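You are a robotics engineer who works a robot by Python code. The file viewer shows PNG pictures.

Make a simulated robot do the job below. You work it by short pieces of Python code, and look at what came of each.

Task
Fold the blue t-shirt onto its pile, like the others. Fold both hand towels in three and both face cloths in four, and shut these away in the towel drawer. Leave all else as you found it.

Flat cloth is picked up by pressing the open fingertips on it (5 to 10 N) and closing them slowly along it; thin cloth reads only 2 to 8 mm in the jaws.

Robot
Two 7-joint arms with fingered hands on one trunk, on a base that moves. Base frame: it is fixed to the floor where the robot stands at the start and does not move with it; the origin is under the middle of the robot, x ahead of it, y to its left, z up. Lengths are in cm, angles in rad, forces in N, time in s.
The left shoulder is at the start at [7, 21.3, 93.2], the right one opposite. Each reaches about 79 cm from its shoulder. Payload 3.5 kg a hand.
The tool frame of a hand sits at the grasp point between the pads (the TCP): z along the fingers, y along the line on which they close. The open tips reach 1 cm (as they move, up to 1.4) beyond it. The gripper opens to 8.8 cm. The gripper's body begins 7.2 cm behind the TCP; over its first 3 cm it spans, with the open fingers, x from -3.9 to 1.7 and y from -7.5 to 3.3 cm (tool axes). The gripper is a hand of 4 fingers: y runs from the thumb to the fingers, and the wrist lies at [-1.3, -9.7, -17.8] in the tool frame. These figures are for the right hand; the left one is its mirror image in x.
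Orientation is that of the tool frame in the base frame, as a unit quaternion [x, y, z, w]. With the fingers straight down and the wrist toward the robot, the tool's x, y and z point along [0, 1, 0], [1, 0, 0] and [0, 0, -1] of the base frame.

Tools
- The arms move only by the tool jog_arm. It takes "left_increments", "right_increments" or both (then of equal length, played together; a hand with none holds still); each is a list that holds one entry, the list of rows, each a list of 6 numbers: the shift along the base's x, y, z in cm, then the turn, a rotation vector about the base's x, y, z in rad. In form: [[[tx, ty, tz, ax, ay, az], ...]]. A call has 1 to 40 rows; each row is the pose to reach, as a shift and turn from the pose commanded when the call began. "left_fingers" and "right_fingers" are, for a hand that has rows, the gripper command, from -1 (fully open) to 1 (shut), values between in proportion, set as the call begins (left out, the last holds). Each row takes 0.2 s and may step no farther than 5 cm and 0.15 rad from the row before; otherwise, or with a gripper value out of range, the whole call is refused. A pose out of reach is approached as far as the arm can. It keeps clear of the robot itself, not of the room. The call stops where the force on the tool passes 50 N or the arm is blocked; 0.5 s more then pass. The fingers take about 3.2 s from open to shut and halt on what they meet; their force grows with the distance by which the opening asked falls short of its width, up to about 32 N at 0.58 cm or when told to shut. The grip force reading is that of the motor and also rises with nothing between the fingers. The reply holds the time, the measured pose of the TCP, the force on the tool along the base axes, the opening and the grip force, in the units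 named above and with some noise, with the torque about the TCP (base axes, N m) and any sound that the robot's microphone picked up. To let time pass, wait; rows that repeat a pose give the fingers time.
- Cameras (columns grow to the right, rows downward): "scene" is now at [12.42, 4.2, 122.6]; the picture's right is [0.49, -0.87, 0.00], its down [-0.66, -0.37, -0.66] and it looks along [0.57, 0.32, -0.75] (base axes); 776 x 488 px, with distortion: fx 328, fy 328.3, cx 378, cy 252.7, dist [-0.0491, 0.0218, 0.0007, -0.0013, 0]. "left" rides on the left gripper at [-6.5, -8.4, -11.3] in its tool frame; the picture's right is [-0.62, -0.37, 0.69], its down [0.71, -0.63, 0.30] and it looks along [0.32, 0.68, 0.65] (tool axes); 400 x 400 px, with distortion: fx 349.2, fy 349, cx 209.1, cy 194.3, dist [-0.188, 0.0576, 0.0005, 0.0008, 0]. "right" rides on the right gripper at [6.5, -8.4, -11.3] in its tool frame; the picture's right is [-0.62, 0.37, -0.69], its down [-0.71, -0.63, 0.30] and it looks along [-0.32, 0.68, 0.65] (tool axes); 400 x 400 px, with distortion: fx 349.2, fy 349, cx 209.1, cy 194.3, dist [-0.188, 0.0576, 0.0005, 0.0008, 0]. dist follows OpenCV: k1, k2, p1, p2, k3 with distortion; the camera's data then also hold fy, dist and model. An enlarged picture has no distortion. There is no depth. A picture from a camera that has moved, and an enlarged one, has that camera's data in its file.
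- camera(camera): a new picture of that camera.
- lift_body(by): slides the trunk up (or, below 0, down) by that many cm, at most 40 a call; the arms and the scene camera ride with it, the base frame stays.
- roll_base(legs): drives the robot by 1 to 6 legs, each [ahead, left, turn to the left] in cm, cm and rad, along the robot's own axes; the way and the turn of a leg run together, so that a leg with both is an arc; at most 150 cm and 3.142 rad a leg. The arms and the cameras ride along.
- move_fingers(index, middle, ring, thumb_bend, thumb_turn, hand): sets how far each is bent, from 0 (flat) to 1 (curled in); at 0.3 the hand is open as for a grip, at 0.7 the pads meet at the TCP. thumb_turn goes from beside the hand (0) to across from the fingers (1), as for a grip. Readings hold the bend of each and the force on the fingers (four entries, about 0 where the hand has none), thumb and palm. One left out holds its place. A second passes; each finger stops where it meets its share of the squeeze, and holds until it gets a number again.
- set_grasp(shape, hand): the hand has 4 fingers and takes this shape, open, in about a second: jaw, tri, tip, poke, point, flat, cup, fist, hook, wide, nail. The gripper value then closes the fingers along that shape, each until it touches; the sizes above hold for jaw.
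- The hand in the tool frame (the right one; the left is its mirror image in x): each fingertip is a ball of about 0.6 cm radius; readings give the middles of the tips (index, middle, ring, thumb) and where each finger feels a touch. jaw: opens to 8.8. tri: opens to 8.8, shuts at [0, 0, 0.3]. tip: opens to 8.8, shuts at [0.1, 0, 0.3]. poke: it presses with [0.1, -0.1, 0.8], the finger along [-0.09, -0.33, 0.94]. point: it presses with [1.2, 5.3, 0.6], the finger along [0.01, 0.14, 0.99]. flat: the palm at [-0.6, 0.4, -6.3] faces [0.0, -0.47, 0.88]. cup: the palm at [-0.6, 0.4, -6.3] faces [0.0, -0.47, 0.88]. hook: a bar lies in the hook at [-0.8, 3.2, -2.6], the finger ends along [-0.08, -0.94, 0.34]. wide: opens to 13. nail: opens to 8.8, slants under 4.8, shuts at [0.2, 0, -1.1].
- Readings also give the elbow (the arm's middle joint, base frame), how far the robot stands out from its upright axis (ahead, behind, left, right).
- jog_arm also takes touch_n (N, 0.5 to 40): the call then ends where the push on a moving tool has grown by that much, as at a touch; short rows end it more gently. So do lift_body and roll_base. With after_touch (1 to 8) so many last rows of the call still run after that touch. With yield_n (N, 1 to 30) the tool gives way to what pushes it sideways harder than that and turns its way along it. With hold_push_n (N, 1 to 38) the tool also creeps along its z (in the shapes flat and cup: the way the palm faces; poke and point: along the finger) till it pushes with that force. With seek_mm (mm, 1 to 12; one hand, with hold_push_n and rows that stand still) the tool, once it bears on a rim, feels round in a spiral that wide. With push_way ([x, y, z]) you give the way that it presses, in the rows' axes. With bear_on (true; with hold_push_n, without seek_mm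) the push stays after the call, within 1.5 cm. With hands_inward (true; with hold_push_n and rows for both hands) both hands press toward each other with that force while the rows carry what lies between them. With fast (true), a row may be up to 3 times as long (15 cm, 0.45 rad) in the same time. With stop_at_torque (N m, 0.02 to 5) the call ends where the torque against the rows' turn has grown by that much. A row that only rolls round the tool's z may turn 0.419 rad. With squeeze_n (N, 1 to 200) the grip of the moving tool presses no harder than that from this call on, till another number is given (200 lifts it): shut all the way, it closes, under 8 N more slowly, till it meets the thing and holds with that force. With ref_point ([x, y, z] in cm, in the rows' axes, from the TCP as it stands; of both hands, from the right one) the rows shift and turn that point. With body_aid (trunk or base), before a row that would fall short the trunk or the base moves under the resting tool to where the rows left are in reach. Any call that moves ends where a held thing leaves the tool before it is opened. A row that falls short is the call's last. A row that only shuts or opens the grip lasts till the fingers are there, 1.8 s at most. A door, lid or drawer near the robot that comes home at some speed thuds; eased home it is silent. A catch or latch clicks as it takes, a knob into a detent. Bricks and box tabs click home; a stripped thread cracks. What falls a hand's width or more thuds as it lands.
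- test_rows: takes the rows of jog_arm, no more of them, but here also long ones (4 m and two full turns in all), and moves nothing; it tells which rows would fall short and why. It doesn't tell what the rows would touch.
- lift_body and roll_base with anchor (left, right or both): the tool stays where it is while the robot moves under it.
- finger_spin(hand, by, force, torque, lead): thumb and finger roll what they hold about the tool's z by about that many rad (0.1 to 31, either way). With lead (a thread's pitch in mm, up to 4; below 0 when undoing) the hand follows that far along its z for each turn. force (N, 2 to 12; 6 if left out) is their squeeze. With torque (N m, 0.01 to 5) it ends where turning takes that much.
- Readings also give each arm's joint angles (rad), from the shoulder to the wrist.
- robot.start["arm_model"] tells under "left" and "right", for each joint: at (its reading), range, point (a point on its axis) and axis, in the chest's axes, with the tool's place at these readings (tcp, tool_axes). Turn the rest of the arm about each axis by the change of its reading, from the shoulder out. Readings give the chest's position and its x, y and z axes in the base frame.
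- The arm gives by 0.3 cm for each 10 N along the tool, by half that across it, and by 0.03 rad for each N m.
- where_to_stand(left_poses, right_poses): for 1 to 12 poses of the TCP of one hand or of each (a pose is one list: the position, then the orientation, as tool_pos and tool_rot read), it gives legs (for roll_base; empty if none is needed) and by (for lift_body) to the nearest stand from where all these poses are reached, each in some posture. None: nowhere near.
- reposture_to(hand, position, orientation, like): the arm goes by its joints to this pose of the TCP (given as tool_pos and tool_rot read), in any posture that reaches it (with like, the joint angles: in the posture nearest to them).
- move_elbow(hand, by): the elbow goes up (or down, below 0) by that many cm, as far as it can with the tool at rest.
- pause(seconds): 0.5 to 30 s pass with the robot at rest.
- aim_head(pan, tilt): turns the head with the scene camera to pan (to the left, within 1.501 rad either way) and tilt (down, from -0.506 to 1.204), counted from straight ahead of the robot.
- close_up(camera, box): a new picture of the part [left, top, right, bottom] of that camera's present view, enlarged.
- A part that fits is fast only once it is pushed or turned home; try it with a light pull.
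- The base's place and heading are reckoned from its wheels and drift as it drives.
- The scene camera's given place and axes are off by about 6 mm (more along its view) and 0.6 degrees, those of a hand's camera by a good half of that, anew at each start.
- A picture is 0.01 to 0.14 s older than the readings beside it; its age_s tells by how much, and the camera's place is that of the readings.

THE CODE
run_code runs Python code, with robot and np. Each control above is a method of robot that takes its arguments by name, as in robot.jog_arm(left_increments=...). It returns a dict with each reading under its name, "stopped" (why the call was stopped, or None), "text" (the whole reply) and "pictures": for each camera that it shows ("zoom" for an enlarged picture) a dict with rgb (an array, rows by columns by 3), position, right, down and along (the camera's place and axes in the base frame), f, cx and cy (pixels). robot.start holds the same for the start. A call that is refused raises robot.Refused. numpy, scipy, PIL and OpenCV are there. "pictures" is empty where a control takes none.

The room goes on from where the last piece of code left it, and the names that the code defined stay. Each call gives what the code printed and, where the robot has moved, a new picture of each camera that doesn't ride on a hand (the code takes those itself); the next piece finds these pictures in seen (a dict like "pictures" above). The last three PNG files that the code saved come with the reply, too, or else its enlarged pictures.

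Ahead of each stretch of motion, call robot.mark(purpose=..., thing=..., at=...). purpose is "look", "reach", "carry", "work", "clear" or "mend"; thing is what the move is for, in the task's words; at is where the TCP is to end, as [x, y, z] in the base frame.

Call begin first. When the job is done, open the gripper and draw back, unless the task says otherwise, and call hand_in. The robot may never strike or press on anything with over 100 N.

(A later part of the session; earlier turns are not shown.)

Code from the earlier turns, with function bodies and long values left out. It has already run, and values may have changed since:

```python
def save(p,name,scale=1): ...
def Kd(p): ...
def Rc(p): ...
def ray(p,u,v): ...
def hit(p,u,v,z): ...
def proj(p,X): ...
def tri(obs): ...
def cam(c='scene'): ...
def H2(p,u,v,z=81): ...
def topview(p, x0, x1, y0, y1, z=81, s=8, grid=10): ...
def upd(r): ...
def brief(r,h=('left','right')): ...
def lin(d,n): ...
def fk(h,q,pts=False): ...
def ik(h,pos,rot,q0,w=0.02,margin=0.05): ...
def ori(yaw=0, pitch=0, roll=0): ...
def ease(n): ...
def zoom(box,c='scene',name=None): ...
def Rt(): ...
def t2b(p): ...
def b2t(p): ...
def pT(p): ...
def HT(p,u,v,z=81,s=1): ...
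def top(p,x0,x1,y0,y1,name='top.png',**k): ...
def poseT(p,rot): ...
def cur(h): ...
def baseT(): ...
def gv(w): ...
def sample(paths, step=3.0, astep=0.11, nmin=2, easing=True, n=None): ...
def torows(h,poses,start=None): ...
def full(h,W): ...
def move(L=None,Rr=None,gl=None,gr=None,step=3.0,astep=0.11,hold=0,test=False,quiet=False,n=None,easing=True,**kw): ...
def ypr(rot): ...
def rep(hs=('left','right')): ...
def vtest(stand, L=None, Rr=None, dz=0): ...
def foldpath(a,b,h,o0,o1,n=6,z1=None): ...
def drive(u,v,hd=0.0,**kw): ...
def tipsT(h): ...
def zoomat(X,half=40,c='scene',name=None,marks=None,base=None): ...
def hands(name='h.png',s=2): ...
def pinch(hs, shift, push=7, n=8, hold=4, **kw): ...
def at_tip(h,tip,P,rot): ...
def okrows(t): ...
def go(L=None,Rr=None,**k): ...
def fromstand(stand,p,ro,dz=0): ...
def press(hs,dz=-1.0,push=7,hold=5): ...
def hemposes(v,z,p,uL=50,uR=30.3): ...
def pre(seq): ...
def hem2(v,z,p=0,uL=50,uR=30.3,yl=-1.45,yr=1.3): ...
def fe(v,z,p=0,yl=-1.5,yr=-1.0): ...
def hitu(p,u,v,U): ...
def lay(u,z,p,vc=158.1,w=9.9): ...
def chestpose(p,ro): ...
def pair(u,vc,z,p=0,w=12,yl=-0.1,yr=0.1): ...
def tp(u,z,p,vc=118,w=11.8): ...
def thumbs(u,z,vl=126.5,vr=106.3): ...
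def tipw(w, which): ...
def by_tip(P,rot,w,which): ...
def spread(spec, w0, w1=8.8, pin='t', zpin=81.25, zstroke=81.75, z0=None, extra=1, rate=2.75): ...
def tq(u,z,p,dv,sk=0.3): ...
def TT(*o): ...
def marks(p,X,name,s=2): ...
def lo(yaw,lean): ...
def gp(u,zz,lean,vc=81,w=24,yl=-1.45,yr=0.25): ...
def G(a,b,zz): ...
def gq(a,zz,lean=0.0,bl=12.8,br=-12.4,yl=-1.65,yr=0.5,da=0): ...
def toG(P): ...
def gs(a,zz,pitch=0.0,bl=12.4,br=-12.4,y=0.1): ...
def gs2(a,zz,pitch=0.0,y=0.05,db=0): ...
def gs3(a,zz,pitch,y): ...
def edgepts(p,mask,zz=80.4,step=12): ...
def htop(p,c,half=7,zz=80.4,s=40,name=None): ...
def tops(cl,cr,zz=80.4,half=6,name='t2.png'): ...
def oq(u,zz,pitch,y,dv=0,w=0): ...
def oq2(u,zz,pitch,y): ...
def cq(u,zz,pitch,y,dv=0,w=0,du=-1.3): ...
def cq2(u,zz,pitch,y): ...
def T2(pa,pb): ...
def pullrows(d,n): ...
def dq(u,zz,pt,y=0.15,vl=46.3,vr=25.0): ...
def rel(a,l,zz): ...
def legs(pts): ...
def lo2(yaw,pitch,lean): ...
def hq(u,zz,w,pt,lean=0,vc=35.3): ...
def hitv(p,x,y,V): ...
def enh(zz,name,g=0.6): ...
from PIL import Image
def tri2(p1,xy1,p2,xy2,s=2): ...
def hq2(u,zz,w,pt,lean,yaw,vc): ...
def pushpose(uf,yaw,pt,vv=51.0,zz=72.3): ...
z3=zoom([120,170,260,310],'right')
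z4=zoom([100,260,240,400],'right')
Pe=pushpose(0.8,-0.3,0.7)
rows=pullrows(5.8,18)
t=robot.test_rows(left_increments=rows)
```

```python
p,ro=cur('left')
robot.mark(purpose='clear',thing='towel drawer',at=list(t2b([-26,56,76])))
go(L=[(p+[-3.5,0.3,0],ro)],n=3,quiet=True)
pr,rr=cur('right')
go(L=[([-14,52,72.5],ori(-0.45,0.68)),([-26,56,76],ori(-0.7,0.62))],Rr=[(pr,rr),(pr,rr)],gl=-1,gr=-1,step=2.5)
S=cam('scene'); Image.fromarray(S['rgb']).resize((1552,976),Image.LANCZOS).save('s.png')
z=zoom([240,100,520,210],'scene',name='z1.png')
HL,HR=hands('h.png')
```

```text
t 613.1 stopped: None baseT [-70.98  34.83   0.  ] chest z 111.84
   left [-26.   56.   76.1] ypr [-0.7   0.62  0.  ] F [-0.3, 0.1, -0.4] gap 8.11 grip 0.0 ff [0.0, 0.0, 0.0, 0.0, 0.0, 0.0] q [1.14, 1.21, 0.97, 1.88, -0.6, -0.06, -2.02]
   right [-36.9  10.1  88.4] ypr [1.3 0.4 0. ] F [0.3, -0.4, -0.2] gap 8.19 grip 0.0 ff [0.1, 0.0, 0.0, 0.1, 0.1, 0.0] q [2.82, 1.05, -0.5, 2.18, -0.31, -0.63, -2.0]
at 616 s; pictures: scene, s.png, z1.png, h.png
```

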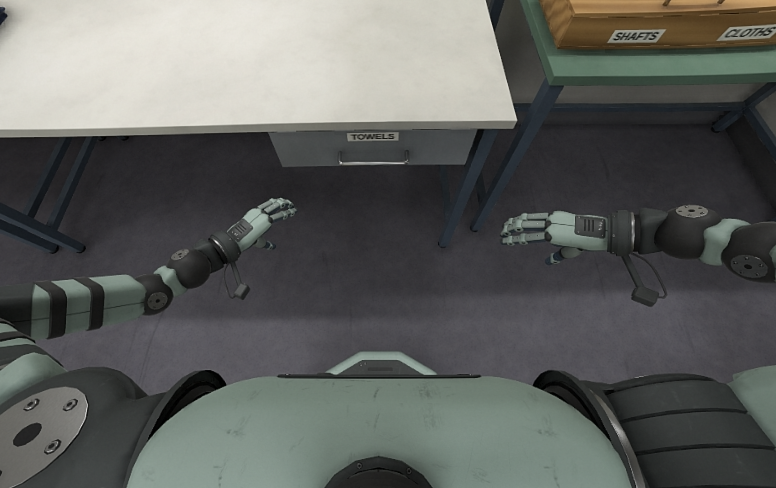

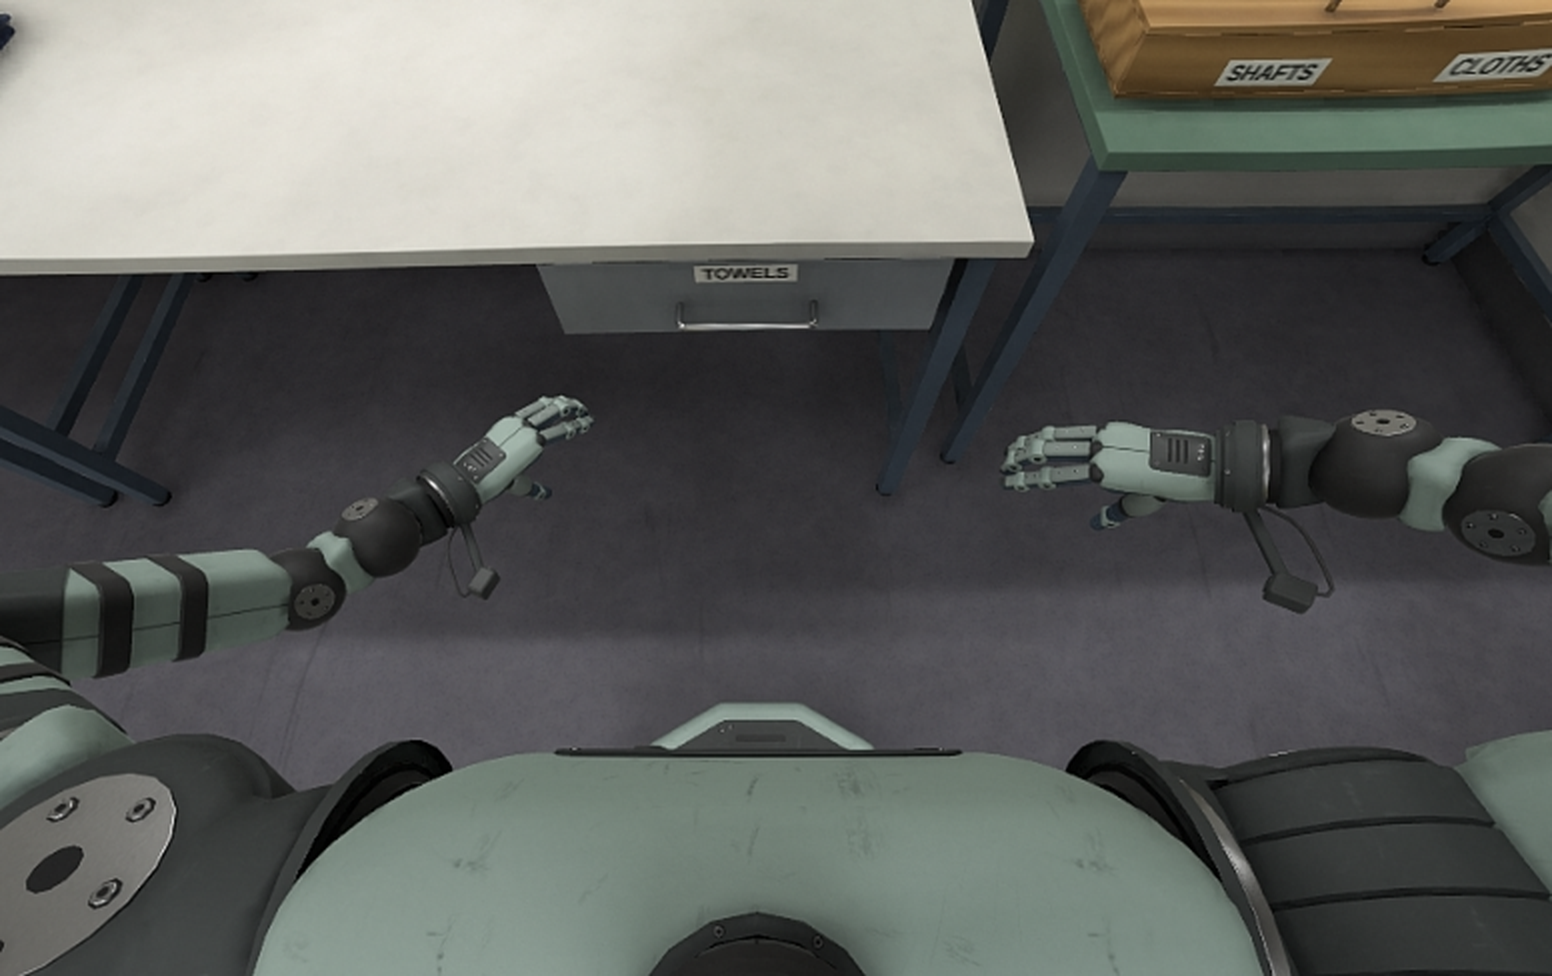

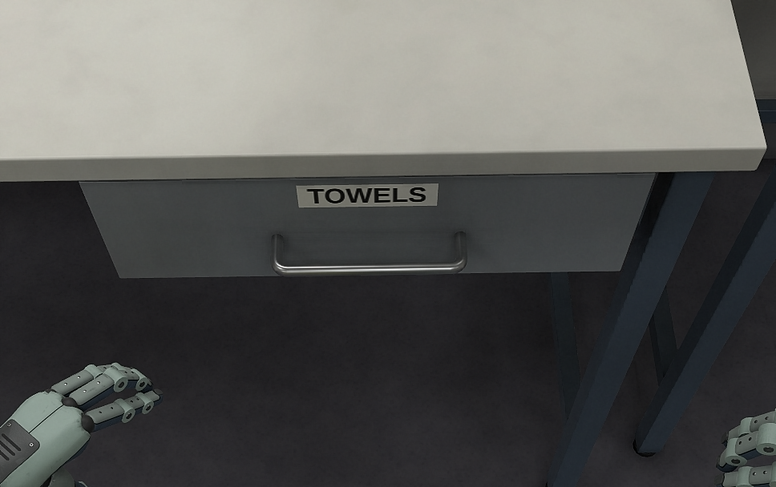

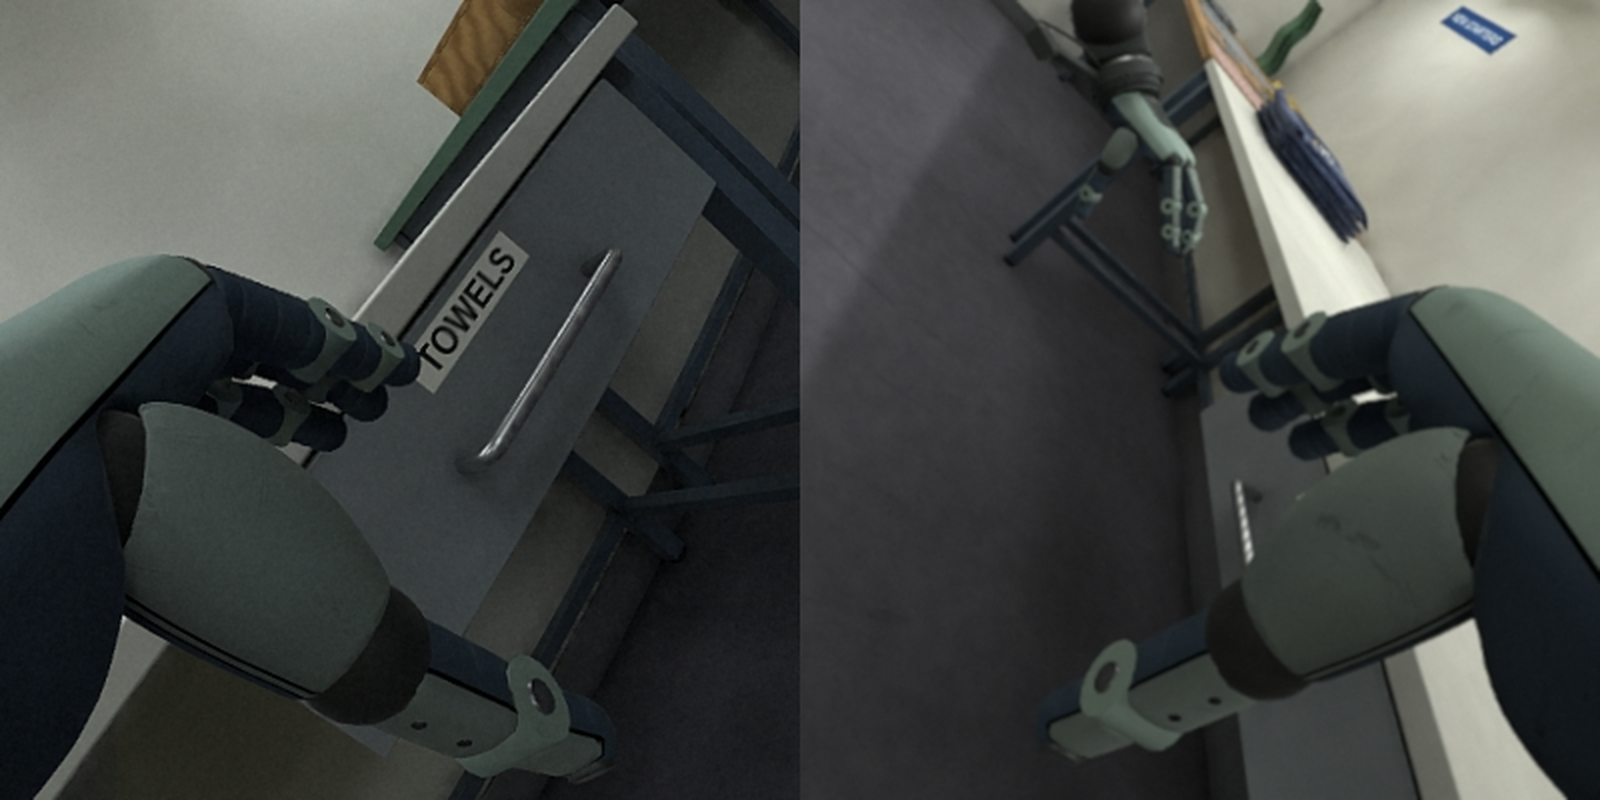

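Request:
hand_in()

```text
Handed in.
```

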